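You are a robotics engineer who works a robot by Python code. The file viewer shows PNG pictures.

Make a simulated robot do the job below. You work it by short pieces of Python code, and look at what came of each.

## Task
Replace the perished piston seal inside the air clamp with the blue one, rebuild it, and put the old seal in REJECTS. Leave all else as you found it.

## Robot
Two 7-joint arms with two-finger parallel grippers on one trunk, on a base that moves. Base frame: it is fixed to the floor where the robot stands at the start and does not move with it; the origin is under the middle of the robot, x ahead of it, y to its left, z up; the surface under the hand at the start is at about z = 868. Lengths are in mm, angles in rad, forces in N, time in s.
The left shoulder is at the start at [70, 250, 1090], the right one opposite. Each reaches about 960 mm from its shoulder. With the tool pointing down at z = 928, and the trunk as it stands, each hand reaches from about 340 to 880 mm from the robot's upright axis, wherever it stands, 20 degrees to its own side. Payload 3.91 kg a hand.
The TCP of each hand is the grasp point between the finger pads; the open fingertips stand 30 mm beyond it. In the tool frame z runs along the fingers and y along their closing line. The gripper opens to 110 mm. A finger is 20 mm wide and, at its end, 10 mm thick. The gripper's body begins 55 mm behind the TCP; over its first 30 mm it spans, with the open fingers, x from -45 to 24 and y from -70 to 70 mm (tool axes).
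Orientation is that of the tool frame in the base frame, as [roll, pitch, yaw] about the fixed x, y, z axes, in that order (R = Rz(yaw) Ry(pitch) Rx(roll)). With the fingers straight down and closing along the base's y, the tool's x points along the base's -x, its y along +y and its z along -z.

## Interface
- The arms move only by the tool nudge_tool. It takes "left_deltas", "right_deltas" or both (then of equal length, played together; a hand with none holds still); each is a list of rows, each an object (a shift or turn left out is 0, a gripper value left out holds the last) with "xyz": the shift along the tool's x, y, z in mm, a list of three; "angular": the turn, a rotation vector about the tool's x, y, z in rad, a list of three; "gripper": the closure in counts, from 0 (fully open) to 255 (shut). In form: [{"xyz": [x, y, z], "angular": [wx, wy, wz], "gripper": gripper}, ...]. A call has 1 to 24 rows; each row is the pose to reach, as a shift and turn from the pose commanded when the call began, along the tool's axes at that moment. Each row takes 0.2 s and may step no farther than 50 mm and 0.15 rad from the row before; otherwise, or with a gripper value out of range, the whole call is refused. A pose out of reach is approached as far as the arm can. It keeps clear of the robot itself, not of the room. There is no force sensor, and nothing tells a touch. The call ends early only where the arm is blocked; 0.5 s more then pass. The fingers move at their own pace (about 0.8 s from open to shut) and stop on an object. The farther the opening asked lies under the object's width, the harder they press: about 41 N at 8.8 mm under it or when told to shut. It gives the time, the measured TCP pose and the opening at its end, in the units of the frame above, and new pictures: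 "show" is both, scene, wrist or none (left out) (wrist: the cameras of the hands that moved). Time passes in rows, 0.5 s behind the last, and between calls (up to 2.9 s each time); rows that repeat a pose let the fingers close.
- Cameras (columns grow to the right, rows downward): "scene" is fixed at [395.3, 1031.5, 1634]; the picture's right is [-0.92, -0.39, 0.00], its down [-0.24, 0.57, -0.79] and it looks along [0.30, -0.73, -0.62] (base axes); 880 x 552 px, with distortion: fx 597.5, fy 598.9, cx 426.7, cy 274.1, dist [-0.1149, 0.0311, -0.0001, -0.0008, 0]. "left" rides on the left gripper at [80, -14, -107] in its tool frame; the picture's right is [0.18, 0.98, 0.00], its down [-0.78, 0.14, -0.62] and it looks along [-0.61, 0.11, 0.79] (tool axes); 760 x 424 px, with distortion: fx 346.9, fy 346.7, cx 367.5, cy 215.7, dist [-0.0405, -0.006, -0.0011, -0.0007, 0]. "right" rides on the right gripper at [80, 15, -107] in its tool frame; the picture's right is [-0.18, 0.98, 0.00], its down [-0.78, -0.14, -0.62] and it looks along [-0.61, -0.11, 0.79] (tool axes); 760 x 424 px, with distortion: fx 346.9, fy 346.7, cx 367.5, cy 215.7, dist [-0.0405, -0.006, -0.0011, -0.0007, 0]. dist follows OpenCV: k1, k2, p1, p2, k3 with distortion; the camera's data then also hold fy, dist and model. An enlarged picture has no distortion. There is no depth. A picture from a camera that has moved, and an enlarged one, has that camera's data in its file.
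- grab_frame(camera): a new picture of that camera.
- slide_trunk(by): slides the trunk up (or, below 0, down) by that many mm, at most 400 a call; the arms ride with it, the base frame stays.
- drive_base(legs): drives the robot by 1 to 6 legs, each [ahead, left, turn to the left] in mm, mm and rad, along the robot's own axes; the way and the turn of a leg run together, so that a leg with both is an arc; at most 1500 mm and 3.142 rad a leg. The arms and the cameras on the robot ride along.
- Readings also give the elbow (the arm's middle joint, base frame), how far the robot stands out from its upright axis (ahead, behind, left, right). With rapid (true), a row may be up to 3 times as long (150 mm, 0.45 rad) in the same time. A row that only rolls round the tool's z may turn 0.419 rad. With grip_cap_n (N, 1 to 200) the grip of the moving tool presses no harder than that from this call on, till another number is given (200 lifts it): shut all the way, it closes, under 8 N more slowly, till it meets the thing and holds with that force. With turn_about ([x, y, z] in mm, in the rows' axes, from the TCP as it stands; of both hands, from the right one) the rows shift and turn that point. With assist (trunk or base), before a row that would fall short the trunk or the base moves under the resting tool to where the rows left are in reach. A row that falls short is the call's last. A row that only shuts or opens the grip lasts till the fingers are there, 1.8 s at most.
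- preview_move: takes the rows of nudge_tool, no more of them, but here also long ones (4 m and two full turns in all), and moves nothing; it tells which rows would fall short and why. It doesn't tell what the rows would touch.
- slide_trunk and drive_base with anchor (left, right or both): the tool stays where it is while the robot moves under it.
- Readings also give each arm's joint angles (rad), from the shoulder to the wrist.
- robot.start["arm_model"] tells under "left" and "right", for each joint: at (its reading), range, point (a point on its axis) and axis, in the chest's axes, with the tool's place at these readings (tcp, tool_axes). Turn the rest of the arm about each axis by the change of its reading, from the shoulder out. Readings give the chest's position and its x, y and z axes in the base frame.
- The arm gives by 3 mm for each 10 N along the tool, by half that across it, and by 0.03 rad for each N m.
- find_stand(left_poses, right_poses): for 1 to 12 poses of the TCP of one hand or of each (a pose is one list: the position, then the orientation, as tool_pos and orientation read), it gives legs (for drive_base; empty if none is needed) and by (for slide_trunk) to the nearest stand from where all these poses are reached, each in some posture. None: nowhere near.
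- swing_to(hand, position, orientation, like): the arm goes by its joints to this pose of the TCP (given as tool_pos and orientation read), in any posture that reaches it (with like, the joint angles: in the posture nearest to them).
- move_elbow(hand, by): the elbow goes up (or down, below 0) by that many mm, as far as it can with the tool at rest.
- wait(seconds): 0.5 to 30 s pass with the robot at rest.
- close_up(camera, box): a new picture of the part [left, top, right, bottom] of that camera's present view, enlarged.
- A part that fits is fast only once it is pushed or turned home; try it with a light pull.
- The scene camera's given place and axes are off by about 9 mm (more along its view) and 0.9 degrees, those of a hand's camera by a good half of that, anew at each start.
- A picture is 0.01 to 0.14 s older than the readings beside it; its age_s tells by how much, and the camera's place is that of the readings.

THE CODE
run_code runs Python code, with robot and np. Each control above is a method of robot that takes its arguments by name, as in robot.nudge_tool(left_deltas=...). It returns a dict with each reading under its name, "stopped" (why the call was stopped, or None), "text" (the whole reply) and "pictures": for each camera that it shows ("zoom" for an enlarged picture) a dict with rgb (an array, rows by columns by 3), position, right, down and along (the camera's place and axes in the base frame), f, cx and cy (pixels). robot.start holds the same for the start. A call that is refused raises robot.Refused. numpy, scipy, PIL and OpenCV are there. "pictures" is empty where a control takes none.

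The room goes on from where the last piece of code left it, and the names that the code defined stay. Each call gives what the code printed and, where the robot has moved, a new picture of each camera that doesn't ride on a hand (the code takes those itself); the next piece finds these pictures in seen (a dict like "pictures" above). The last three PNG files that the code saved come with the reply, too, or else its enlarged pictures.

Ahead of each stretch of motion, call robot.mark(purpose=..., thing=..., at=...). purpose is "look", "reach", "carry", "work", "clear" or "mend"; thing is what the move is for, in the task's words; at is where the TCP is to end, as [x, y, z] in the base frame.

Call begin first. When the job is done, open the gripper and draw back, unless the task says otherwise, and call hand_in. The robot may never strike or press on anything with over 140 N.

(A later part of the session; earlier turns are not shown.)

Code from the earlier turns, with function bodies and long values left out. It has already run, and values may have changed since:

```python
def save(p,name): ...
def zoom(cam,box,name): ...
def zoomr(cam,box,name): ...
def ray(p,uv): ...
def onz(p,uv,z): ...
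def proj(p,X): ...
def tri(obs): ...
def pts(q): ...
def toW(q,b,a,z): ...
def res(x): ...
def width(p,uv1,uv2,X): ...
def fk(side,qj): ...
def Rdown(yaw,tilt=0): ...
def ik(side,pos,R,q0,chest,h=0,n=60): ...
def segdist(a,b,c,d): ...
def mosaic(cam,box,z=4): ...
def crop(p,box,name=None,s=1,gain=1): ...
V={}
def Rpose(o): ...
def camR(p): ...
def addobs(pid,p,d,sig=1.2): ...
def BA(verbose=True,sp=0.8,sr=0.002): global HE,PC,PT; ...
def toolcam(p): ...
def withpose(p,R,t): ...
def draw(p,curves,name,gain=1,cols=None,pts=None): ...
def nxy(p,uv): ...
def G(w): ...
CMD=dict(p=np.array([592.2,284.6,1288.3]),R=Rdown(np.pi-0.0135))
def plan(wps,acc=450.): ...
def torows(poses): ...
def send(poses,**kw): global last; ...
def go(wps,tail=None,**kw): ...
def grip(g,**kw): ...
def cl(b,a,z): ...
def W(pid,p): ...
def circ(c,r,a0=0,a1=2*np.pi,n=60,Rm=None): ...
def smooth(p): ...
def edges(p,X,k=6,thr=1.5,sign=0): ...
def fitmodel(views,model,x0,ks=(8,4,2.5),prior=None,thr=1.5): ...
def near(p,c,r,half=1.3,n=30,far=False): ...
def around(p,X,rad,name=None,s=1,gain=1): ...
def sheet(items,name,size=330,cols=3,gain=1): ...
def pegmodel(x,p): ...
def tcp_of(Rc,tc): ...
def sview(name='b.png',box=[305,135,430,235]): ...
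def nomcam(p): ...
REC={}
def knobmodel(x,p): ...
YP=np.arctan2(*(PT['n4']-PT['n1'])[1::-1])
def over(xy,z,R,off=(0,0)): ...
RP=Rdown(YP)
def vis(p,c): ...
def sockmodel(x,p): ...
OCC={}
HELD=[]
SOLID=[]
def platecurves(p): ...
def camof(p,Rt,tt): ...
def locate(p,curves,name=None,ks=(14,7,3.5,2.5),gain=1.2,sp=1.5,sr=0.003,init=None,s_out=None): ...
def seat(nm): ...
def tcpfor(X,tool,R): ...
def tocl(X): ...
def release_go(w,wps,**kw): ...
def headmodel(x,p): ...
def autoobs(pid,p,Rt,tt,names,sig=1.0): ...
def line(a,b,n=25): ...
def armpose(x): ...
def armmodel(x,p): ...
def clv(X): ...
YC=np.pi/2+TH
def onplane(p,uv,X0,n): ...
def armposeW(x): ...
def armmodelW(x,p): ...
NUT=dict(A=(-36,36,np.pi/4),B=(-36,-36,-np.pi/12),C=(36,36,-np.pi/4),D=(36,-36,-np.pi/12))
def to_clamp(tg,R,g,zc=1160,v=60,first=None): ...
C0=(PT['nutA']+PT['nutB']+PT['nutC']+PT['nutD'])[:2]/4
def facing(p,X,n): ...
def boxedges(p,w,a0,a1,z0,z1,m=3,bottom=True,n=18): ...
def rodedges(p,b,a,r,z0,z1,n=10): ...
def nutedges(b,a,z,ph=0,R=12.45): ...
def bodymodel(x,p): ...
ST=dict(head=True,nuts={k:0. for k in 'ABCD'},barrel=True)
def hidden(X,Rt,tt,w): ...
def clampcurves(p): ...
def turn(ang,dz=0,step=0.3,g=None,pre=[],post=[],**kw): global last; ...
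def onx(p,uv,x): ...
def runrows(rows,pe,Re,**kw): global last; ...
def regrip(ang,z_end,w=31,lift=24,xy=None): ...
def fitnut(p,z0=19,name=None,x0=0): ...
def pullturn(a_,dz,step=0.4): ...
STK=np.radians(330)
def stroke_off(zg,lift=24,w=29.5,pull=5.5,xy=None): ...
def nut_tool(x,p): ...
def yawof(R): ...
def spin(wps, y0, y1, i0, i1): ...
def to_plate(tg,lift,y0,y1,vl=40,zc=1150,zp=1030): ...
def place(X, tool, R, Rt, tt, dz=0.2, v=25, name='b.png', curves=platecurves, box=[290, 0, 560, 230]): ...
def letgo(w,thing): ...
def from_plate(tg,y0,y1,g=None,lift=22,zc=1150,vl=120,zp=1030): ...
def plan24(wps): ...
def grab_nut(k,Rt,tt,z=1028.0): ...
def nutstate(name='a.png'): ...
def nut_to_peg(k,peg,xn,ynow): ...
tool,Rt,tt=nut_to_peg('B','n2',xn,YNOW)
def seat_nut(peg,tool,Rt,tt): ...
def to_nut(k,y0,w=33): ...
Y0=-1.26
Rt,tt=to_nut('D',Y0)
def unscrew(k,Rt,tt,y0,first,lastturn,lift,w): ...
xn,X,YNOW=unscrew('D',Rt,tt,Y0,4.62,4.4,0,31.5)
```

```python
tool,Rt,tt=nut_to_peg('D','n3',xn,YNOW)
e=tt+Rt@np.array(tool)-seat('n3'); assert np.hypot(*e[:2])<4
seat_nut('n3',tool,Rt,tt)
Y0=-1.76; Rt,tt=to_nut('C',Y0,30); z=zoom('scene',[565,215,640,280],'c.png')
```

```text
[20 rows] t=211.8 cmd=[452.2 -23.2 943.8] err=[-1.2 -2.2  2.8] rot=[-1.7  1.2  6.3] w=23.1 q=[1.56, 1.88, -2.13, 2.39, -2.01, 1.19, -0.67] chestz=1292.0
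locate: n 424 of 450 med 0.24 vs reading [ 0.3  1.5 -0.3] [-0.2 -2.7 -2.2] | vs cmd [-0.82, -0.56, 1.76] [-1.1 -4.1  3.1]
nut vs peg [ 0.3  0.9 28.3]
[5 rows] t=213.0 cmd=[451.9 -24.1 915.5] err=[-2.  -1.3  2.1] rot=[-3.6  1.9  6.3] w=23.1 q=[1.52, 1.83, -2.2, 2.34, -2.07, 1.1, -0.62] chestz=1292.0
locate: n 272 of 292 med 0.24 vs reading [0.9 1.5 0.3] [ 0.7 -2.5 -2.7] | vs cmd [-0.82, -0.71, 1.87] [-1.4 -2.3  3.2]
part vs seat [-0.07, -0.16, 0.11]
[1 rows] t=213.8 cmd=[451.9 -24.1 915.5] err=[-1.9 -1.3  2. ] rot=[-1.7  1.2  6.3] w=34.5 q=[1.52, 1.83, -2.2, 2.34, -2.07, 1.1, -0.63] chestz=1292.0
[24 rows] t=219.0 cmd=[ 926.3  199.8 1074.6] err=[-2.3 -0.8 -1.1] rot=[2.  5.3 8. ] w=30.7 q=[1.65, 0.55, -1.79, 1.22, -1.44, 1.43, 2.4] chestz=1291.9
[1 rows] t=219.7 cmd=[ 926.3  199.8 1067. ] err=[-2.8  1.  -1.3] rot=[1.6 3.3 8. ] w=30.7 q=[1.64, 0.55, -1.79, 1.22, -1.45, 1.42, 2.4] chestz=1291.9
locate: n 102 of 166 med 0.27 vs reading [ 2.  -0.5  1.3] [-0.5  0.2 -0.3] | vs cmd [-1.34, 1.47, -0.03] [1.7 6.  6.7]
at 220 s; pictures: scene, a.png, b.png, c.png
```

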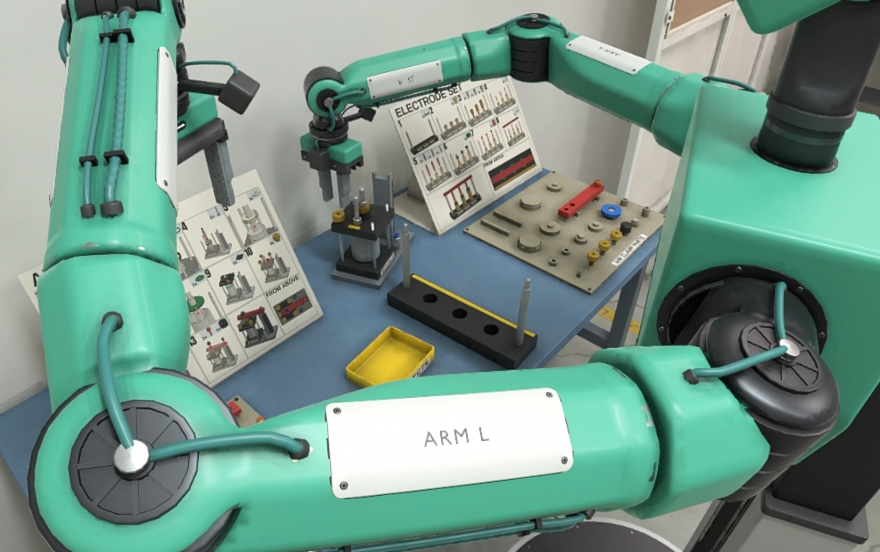

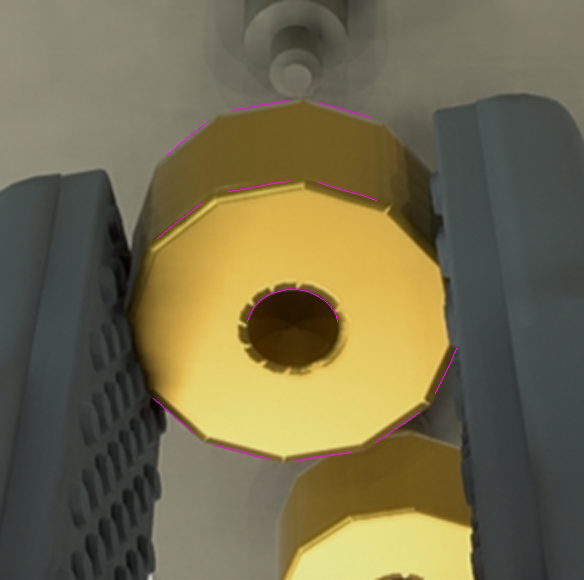

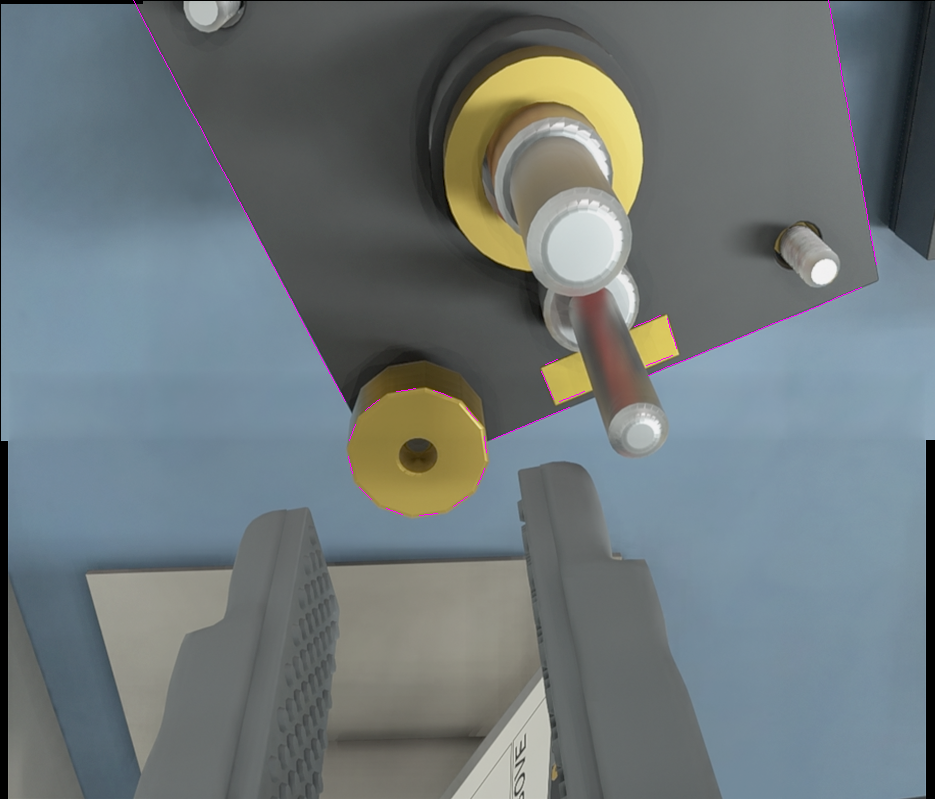

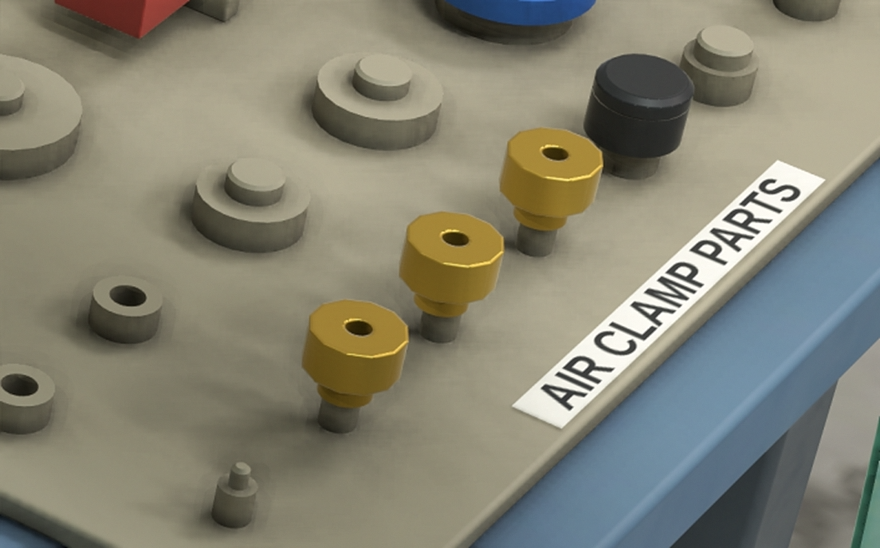

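```python
xn,X,YNOW=unscrew('C',Rt,tt,Y0,5.26,3.8,24,29.5); print(YNOW)
```

```text
[5 rows] t=221.4 cmd=[ 926.7  198.  1028. ] err=[-3.  -1.  -1.2] rot=[3.4 7.1 2. ] w=23.4 q=[1.59, 0.54, -1.8, 1.2, -1.47, 1.37, 2.4] chestz=1291.9
[14 rows] t=224.6 cmd=[ 926.7  198.  1031.5] err=[-2.9  1.5 -3.2] rot=[ 2.8 -0.   6.2] w=23.4 q=[1.54, 0.55, -1.7, 1.21, -1.55, 1.42, -2.86]
locate: n 57 of 166 med 0.47 vs reading [ 1.4 -1.   0.6] [-0.3 -0.1 -0.2] | vs cmd [-2.14, 1.28, -2.94] [3.7 1.3 5.4]
nut in hand [-0.93, -0.11, 18.25, 0.27, 11.93, 3.29] 0.14 68
   nut top [  36.1   36.1 1010.3]
[22 rows] t=229.9 cmd=[ 926.8  198.7 1028.8] err=[-2.3  1.3  0.7] rot=[0.6 5.5 5.6] w=23.4 q=[1.62, 0.53, -1.85, 1.2, -1.44, 1.35, 2.89]
[16 rows] t=233.6 cmd=[ 926.8  198.7 1032.3] err=[-2.   0.6 -1.6] rot=[-3.1  1.   7.2] w=23.4 q=[1.55, 0.55, -1.72, 1.21, -1.54, 1.41, -2.86]
locate: n 58 of 167 med 0.46 vs reading [ 1.8 -0.4  1. ] [-0.2 -0.2 -0.1] | vs cmd [-0.44, 1.36, -1.63] [-1.8  2.1  6.7]
nut in hand [1.24, -0.11, 19.06, 0.27, 11.91, 3.3] 0.07 69
   nut top [  35.9   36.  1011.6]
[22 rows] t=238.6 cmd=[ 926.2  198.  1029.7] err=[-2.   1.2 -0.4] rot=[-0.7  3.9  5.6] w=23.4 q=[1.64, 0.53, -1.88, 1.21, -1.41, 1.33, 2.89]
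[16 rows] t=242.2 cmd=[ 926.2  198.  1033.2] err=[-2.3  1.  -2. ] rot=[1.4 3.7 7.2] w=23.4 q=[1.55, 0.55, -1.73, 1.21, -1.52, 1.4, -2.86]
[22 rows] t=247.8 cmd=[ 926.2  198.  1030.7] err=[-3.7  1.9 -0.3] rot=[-2.2  5.2  2.6] w=23.4 q=[1.65, 0.53, -1.89, 1.21, -1.4, 1.33, 2.89]
[16 rows] t=251.4 cmd=[ 926.2  198.  1034.2] err=[-1.5  1.2 -2.1] rot=[2.1 1.9 9.2] w=23.4 q=[1.57, 0.55, -1.74, 1.21, -1.51, 1.4, -2.86]
[22 rows] t=256.7 cmd=[ 926.2  198.  1032. ] err=[-3.6  0.  -0.3] rot=[1.6 2.  3.6] w=23.4 q=[1.67, 0.52, -1.94, 1.21, -1.38, 1.31, 2.89]
[11 rows] t=259.5 cmd=[ 926.2  198.  1038.5] err=[-1.  -0.5  4.1] rot=[-1.1 -3.6  1.6] w=23.4 q=[1.6, 0.55, -1.77, 1.21, -1.49, 1.4, -0.9]
locate: n 148 of 152 med 0.29 vs reading [1.1 0.3 0. ] [-0.   2.2 -2.8] | vs cmd [0.44, 0.15, 3.94] [-1.4 -3.9 -2.1]
nut in hand [-1.47, -0.12, 19.14, 0.25, 12.33, 3.42] 0.13 75
   nut top [  37.    33.1 1023.3]
1.5404134684187127
at 259 s; pictures: scene, a.png
```

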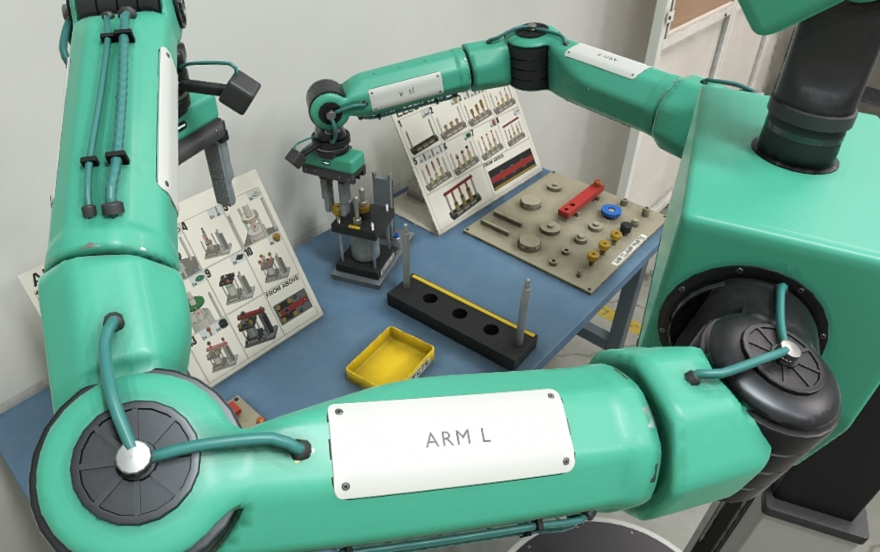

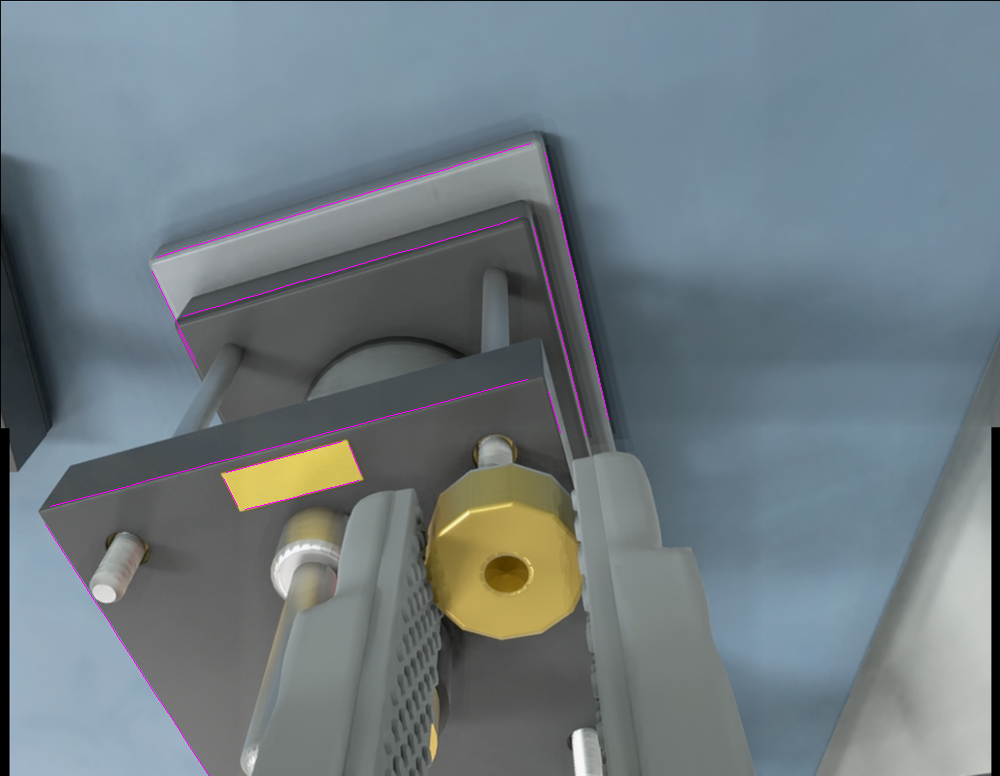

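```python
xn2=xn.copy()
tool,Rt,tt=nut_to_peg('C','n4',xn,YNOW)
tool=(tool[0]+0.3,0,tool[2])
e=tt+Rt@np.array(tool)-seat('n4'); assert np.hypot(*e[:2])<5
P,R2,t2=place(seat('n4'),tool,RP,Rt,tt,dz=0.0); z=zoom('scene',[555,235,615,290],'c.png')
```

```text
[20 rows] t=264.5 cmd=[469.7  27.1 943.2] err=[-0.5 -3.5  0.4] rot=[4.  2.4 5.3] w=23.4 q=[1.5, 1.72, -2.11, 2.44, -2.05, 1.19, -0.44] chestz=1288.3
locate: n 263 of 270 med 0.25 vs reading [ 0.7  1.4 -0.1] [-1.3 -2.1 -3.3] | vs cmd [0.2, -2.46, 0.22] [ 1.8 -0.7  0.6]
nut vs peg [ 1.2 -0.9 26.7]
[5 rows] t=265.8 cmd=[468.4  27.8 916.5] err=[-1.2 -2.1  0.5] rot=[1.8 2.1 6.3] w=23.4 q=[1.46, 1.67, -2.15, 2.41, -2.12, 1.12, -0.39] chestz=1288.3
locate: n 185 of 201 med 0.23 vs reading [0.9 1.1 0.5] [-1.3 -1.2 -2.2] | vs cmd [-0.14, -1.64, 1.66] [ 0.2 -1.8  2.1]
part vs seat [-0.29, 0.76, 1.45]
at 266 s; pictures: scene, a.png, b.png, c.png
```

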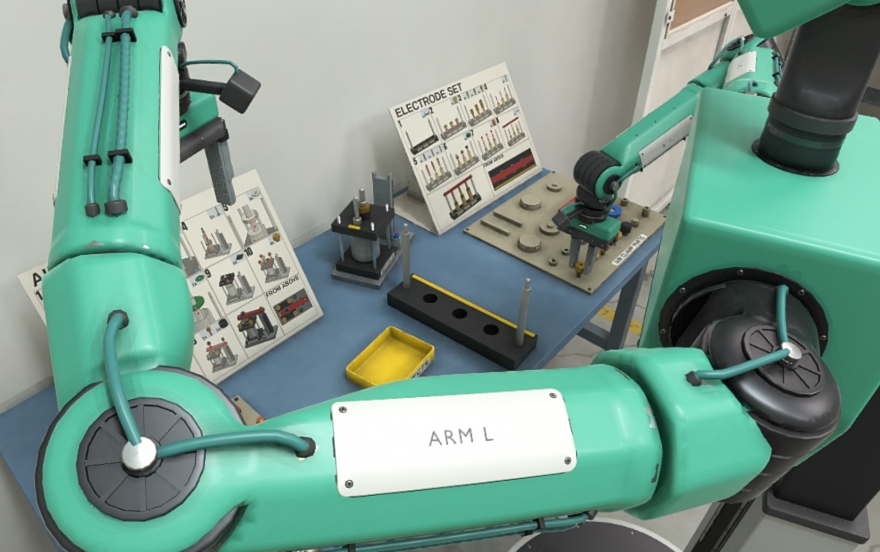

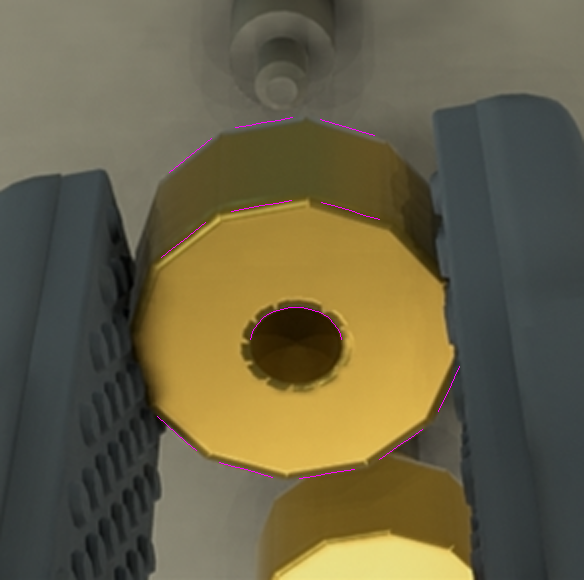

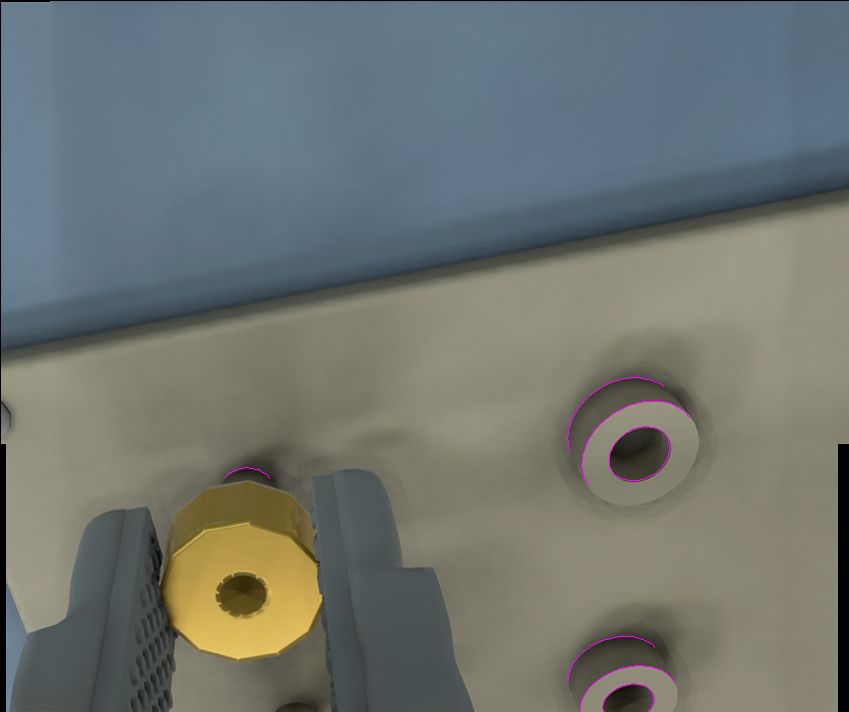

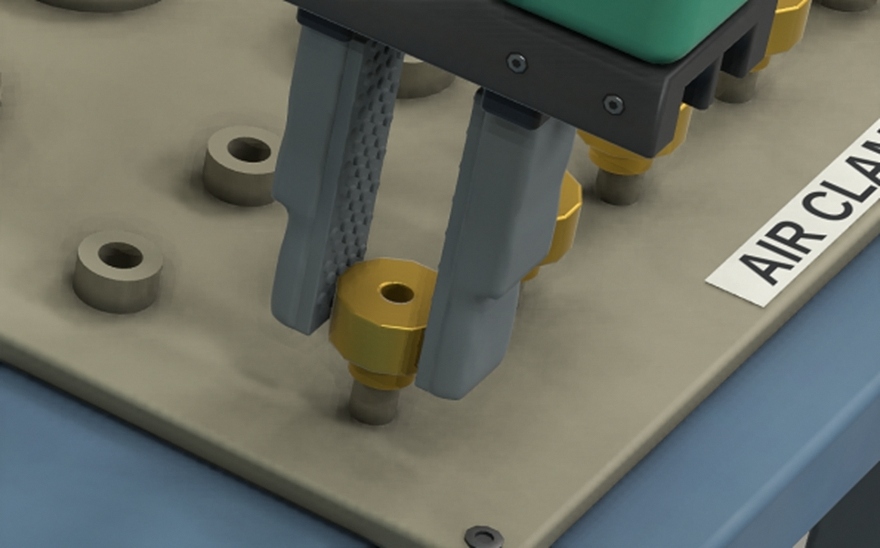

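```python
send([(CMD['p']+[0,0,-1.3],CMD['R'],None)])
REC['n4']=dict(p=CMD['p'].copy(),loc=(R2,t2),tool=tool); OCC['n4']=1; SOLID.append((*seat('n4')[:2],877,898,13))
letgo(34,'brass nut of the air clamp')
tg=cl(0,0.5,1050)+[1,0,0]
robot.mark(purpose='reach',thing='head plate of the air clamp',at=cl(0,0.5,1006).tolist())
r=go(from_plate(tg,YP,YC,0,zc=1140),show='wrist'); save(r['pictures']['right'],'a.png')
Ph=mosaic('right',[215,0,530,280],3); Rt,tt=locate(Ph,clampcurves,'b.png',gain=1.4); z=zoom('scene',[555,215,640,290],'c.png')
```

```text
[1 rows] t=266.4 cmd=[468.4  27.8 915.2] err=[-0.7 -1.9  1.4] rot=[-2.   3.4  3.3] w=23.4 q=[1.45, 1.67, -2.15, 2.41, -2.12, 1.12, -0.39] chestz=1288.3
[1 rows] t=266.9 cmd=[468.4  27.8 915.2] err=[-1.5 -0.3  0.8] rot=[-1.7  4.4  3.3] w=34.2 q=[1.45, 1.67, -2.15, 2.41, -2.12, 1.12, -0.39] chestz=1288.3
[18 rows] t=271.1 cmd=[ 892.2  162.2 1050. ] err=[-2.3  1.1  0.3] rot=[1.8 4.7 6.6] w=109.6 q=[1.6, 0.68, -1.74, 1.37, -1.52, 1.42, -0.96] chestz=1290.6
locate: n 169 of 187 med 0.25 vs reading [ 1.5 -0.2  0.7] [ 0.7 -0.5 -2.4] | vs cmd [-0.04, 0.78, 0.64] [2.6 1.8 2.6]
at 271 s; pictures: scene, a.png, b.png, c.png
```

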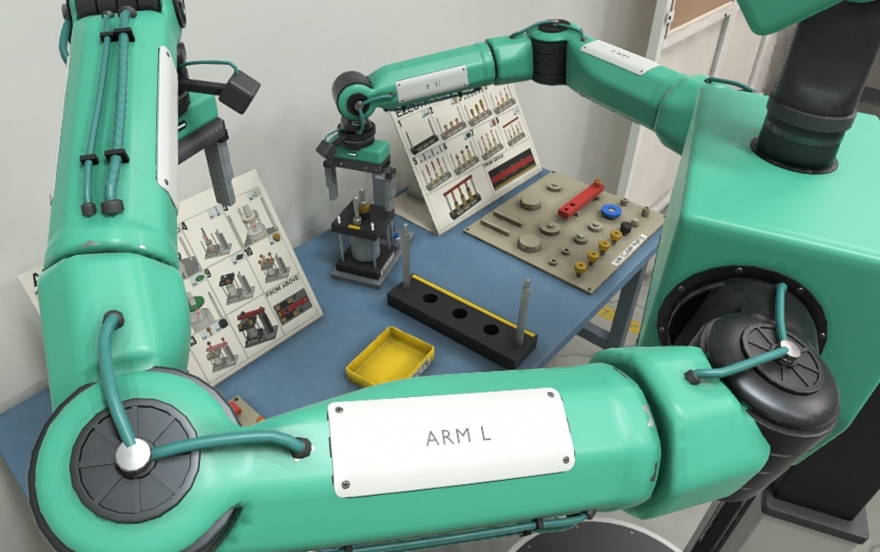

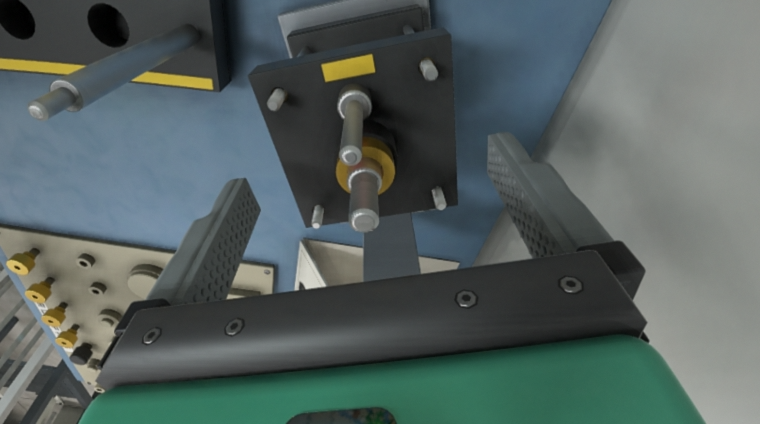

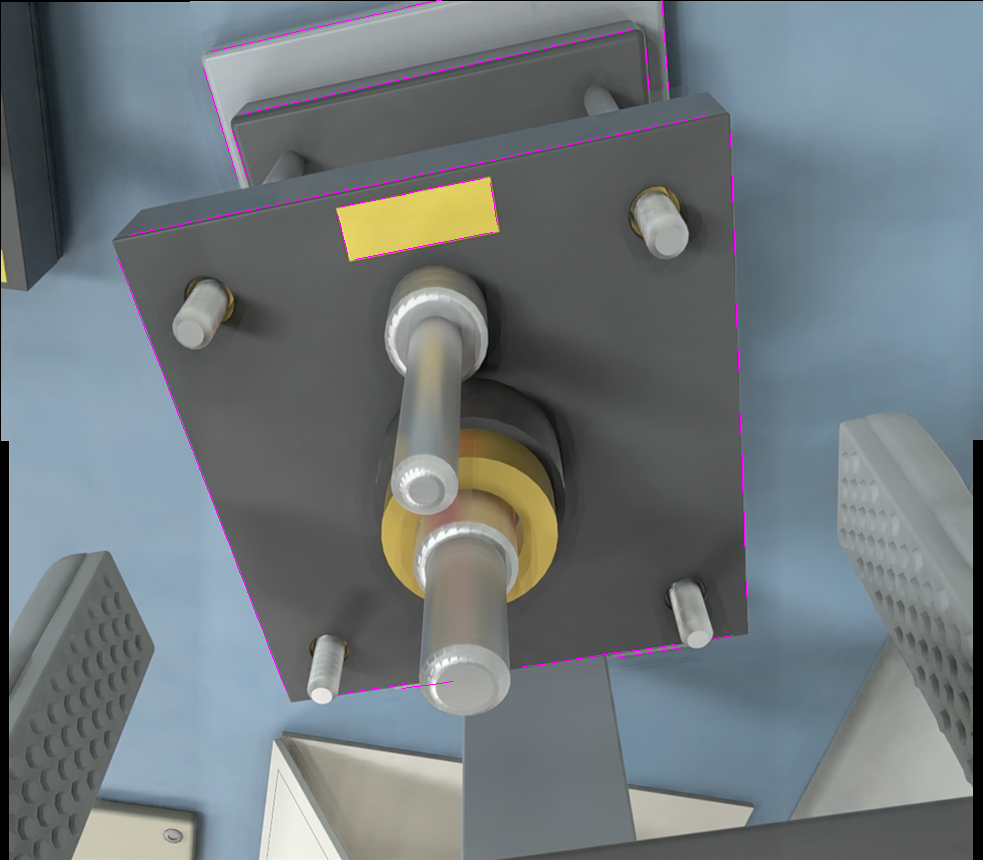

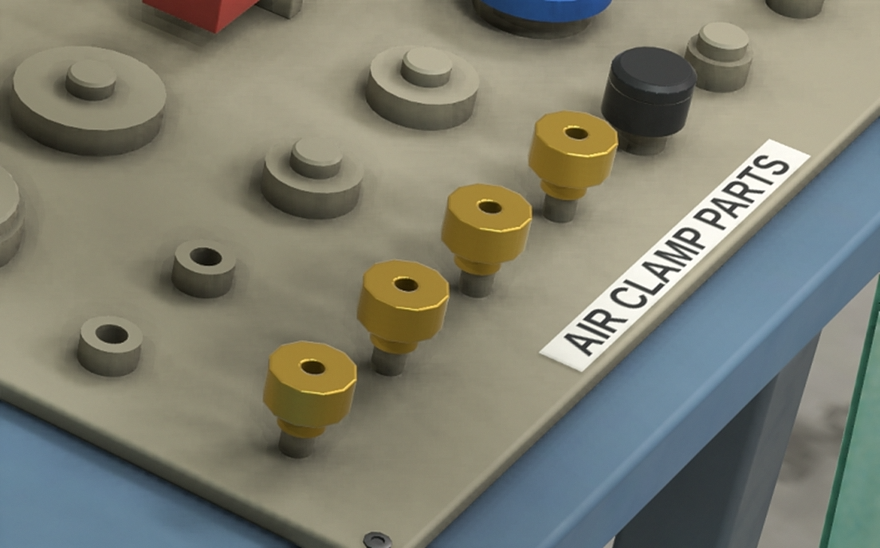

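```python
kh=camof(Ph,Rt,tt); HOV0=(kh,Rt,tt)
def onaxis(p,uv,xy):
    o,d=ray(p,uv); s=((np.array(xy)-o[:2])@d[:2])/(d[:2]@d[:2]); return o+d*s
for k,uv in dict(A=(190,333),C=(671,241),B=(321,695),D=(698,638)).items(): print(k,tocl(onaxis(kh,uv,cl(*NUT[k][:2],0)[:2])))
print('rod',tocl(onaxis(kh,(465,684),C0)))
tg=CMD['p']+(cl(0,0.8,1006.8)-tt)
r=go([dict(p=tg+[0,0,22],v=80,r=8),dict(p=tg,v=50)],tail=255)
Pg=mosaic('right',[190,0,560,290],3); Rt,tt=locate(Pg,clampcurves,'a.png',gain=1.4); print(tocl(tt))
REC['head']=dict(p=CMD['p'].copy(),R=CMD['R'].copy(),pic=Pg,w=r['right_width'],loc=(Rt,tt))
assert 93<r['right_width']<97.5
robot.mark(purpose='carry',thing='head plate of the air clamp',at=[673,-94.4,913])
r=go([dict(p=CMD['p']+[0,0,14],v=20)])
Pg2=mosaic('right',[190,0,560,290],3); crop(Pg2,[0,0,9999,9999],'b.png',s=0.8,gain=1.4); sk=zoom('scene',[322,175,412,290],'c.png')
```

```text
A [ -36.    36.  1004.2]
C [  36.4   36.2 1005. ]
B [ -36.   -36.  1004.5]
D [  36.3  -36.  1004.2]
rod [  -0.2    0.  1053.3]
[6 rows] t=273.3 cmd=[ 891.2  161.7 1006.2] err=[-2.6 -0.  -1.6] rot=[1.6 6.7 6.6] w=95.9 q=[1.53, 0.67, -1.75, 1.35, -1.55, 1.36, -0.96] chestz=1290.6
locate: n 142 of 152 med 0.51 vs reading [1.9 1.1 1.3] [ 0.2  3.1 -1.5] | vs cmd [0.35, 0.62, 0.25] [2.1 7.5 3.1]
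[   0.4    0.6 1006.4]
[4 rows] t=275.1 cmd=[ 891.2  161.7 1020.2] err=[-1.4  0.4 -1.1] rot=[1.6 6.7 6.6] w=95.9 q=[1.55, 0.68, -1.74, 1.36, -1.54, 1.38, -0.96] chestz=1290.7
at 275 s; pictures: scene, a.png, b.png, c.png
```

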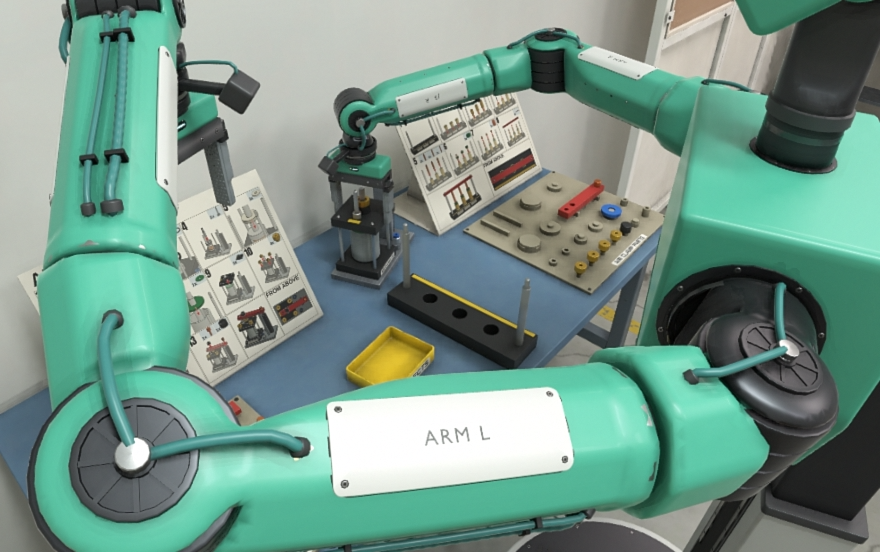

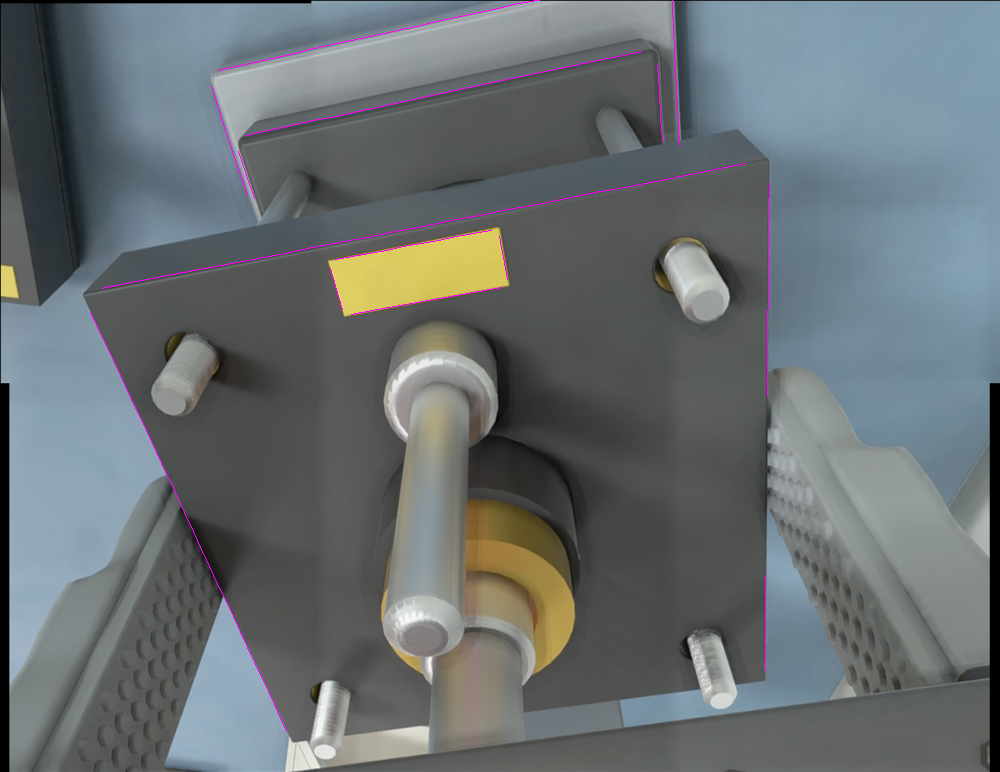

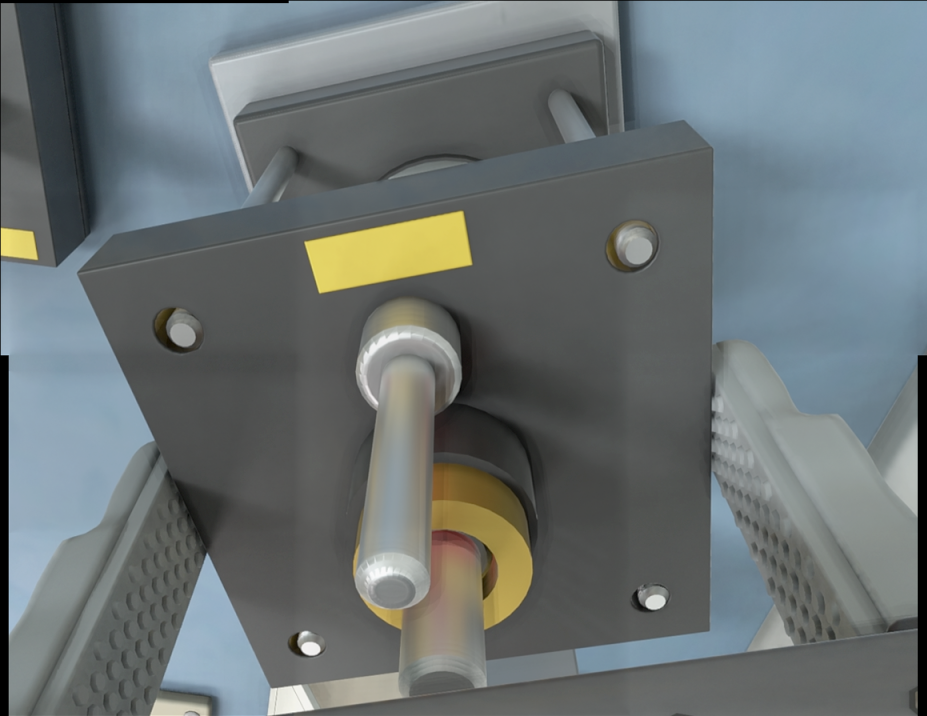

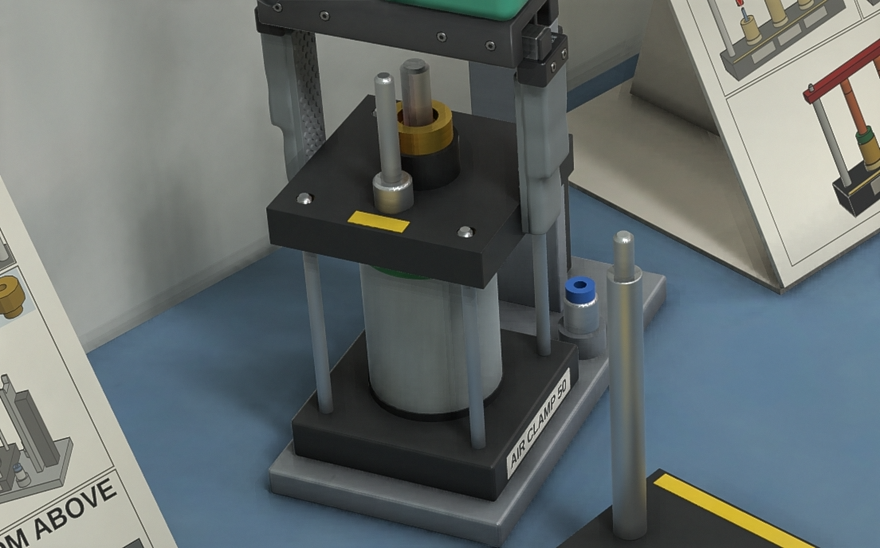

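```python
HEADN=np.array([673.3,-94.4,877.8]); p0=CMD['p'].copy(); ST['head']=False
tg=np.array([HEADN[0]+0.5,HEADN[1]+1.5,938]); 
wps=[dict(p=[p0[0],p0[1],1040],v=40),dict(p=[p0[0],p0[1],1100],v=70),dict(p=[p0[0],p0[1],1150],r=40,v=150),dict(p=[tg[0],tg[1],1080],R=RP,r=70,v=200),dict(p=tg+[0,0,20],v=150),dict(p=tg,v=60)]
ps=plan(wps); print(len(ps))
r=send(ps,show='wrist'); save(r['pictures']['right'],'a.png')
HELD[:]=[('box',(-49,-48,16),(48,48,35))]
Ph=mosaic('right',[0,0,300,300],2.5); Rt,tt=locate(Ph,platecurves,'b.png'); sk=W('S',zoom('scene',[322,175,412,290],'c.png'))
```

```text
24
[24 rows] t=281.0 cmd=[673.8 -92.9 938. ] err=[-1.7 -0.9  1.2] rot=[1.2 3.4 1.3] w=95.9 q=[1.49, 1.4, -1.91, 1.77, -1.67, 1.17, -0.86] chestz=1291.0
locate: n 307 of 308 med 0.24 vs reading [0.6 0.2 0.1] [-0.6 -1.2 -2.1] | vs cmd [-1.15, -1.3, 1.54] [ 1.4 -1.  -1.4]
at 281 s; pictures: scene, a.png, b.png, c.png
```

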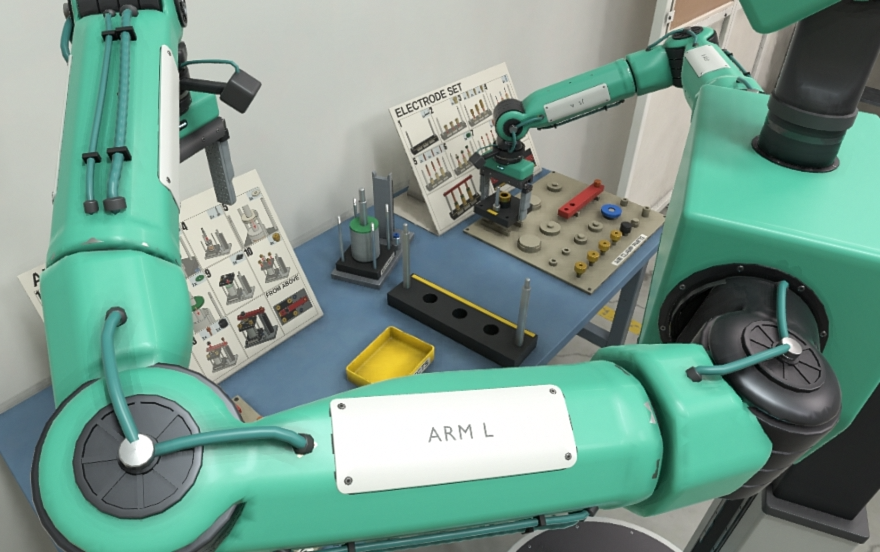

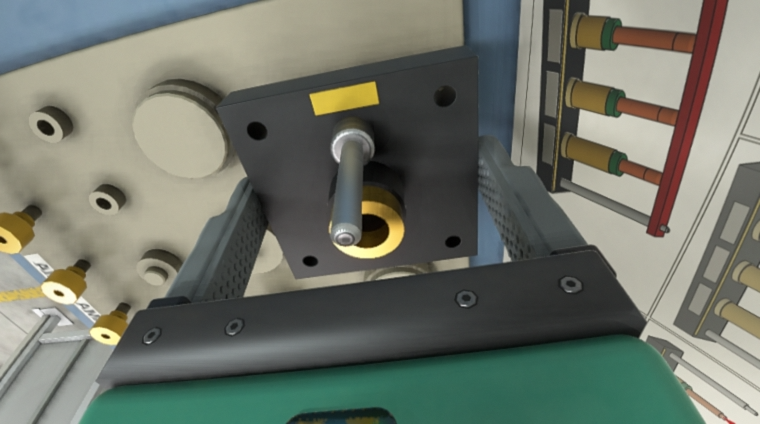

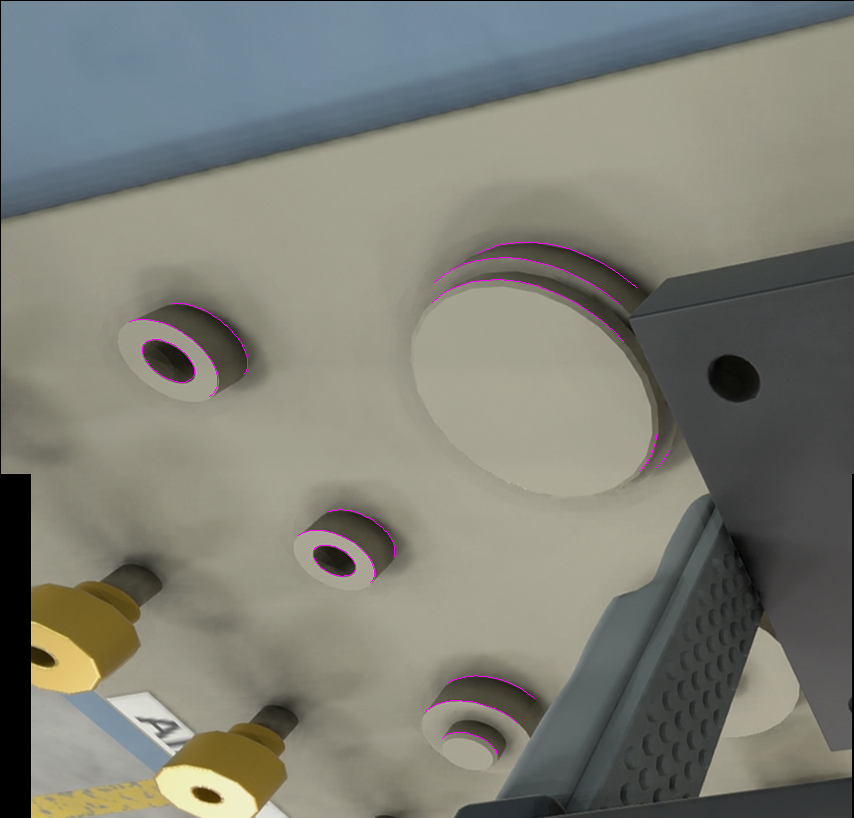

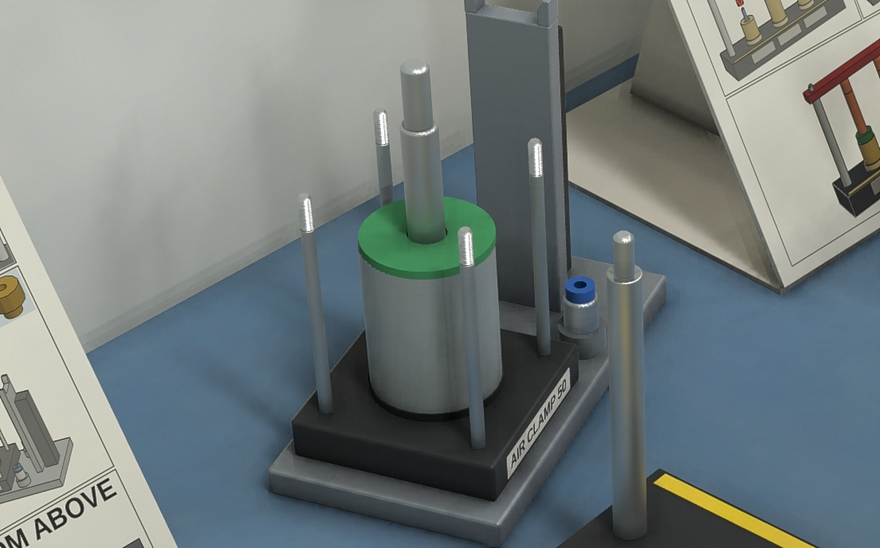

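```python
tg=CMD['p']+(np.array([HEADN[0],HEADN[1],912.2])-tt)
r=go([dict(p=tg+[0,0,10],v=60),dict(p=tg,v=20)])
Pq=mosaic('right',[0,0,300,300],2.5); Rt,tt=locate(Pq,platecurves); print(tt)
z=zoom('scene',[460,170,545,240],'a.png')
zg=W('S',zoom('scene',[335,183,395,245],'b.png'))
def gmodel(x,p): return [near(p,cl(x[0],x[1],x[2]),x[3],1.4,far=True),near(p,cl(x[0],x[1],x[2]),x[3],1.4),near(p,cl(x[0],x[1],x[4]),x[3],1.4)]+rodedges(p,0,0,x[5],935,960)
x,e,n=fitmodel([zg],gmodel,[0,0,971.7,29,967.7,29],prior=[1,0.2,3,2,3,2]); print(np.round(x,2).tolist(),e,n); draw(zg,gmodel(x,zg),'b.png')
bl=[W('r0',V['r0']),W('r1',V['r1']),W('S',V['s2']),W('r4',V['r4b'])]
def ringmodel(x,p): return [circ((x[0],x[1],x[2]),x[3],n=70),circ((x[0],x[1],x[2]),x[4],n=40),near(p,(x[0],x[1],x[5]),x[3],1.0)]
XBLUE,e,n=fitmodel(bl,ringmodel,[443.1,-239.4,885.7,25,9,877.7],ks=(6,3,2)); print('blue',np.round(XBLUE,2).tolist(),e,n)
```

```text
[5 rows] t=282.2 cmd=[674.5 -93.1 910.7] err=[-1.2 -1.4  2.5] rot=[3.7 4.6 2.3] w=95.9 q=[1.44, 1.37, -1.92, 1.74, -1.68, 1.11, -0.86] chestz=1291.1
locate: n 326 of 328 med 0.24 vs reading [ 0.3  0.5 -0. ] [ 0.1 -1.1 -1.3] | vs cmd [-0.37, -0.98, 3.25] [ 3.7  1.2 -0.7]
[674.1 -94.1 913.9]
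[-0.48, -0.01, 971.76, 28.99, 967.77, 28.84] 0.04211945480506528 108
blue [443.39, -239.3, 885.21, 24.29, 8.61, 877.24] 0.23883670024339793 560
at 282 s; pictures: scene, a.png, b.png
```

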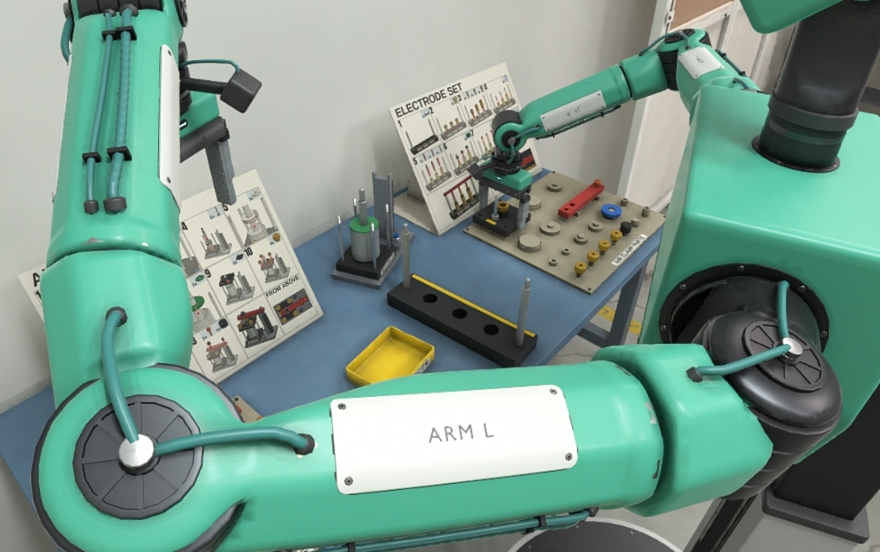

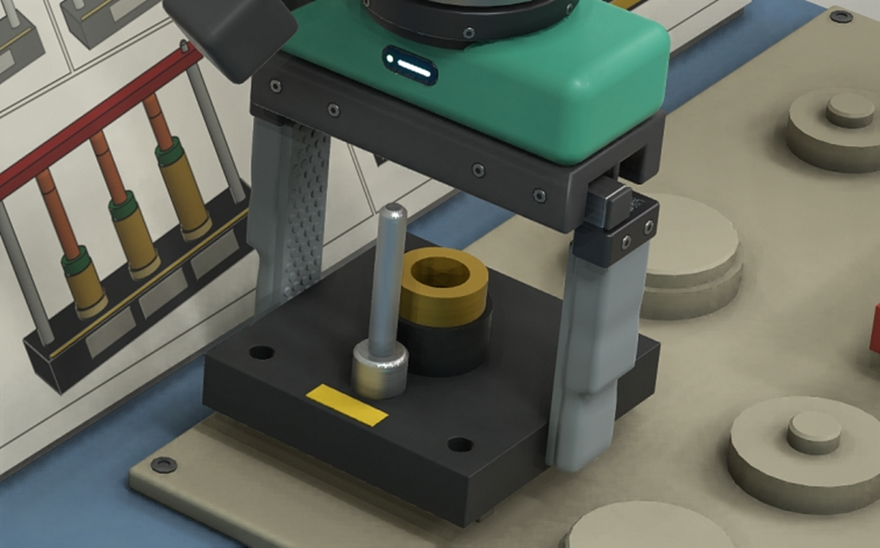

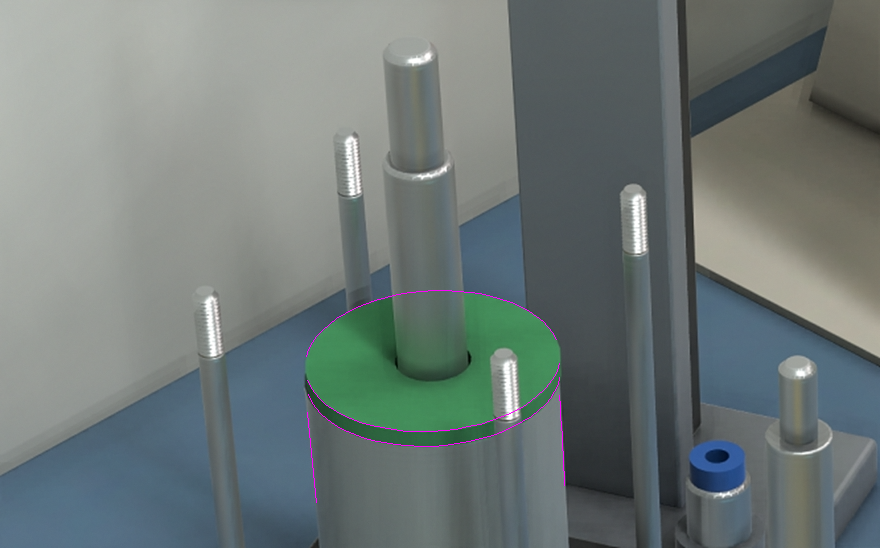

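```python
REC['head']['nest']=dict(p=CMD['p'].copy(),loc=(Rt,tt),pic=Pq)
letgo(106,'head plate of the air clamp')
tg=cl(0,0,1072)+[0.8,-0.3,0]
robot.mark(purpose='reach',thing='piston rod of the air clamp',at=cl(0,0,1016).tolist())
r=go(from_plate(tg,YP,YC,G(30),zc=1150,lift=30,zp=1060),show='wrist'); save(r['pictures']['right'],'a.png')
Ph=mosaic('right',[250,0,490,260],3); Rt,tt=locate(Ph,clampcurves,'b.png',gain=1.4); z=zoom('scene',[460,170,545,240],'c.png')
```

```text
[1 rows] t=282.8 cmd=[674.5 -93.1 910.7] err=[-0.7 -1.8  1.9] rot=[-4.2  3.1  3.3] w=105.9 q=[1.44, 1.37, -1.92, 1.74, -1.69, 1.11, -0.85] chestz=1291.0
[16 rows] t=286.9 cmd=[ 892.   161.4 1072. ] err=[-4.7 -0.2 -0.9] rot=[-0.   0.6  1.6] w=30.1 q=[1.63, 0.69, -1.74, 1.38, -1.5, 1.45, -0.95] chestz=1289.7
locate: n 202 of 223 med 0.29 vs reading [1.  1.  0.7] [-0.9  0.  -2. ] | vs cmd [-2.71, 0.71, 0.59] [ 0.8 -1.  -1.4]
at 287 s; pictures: scene, a.png, b.png, c.png
```

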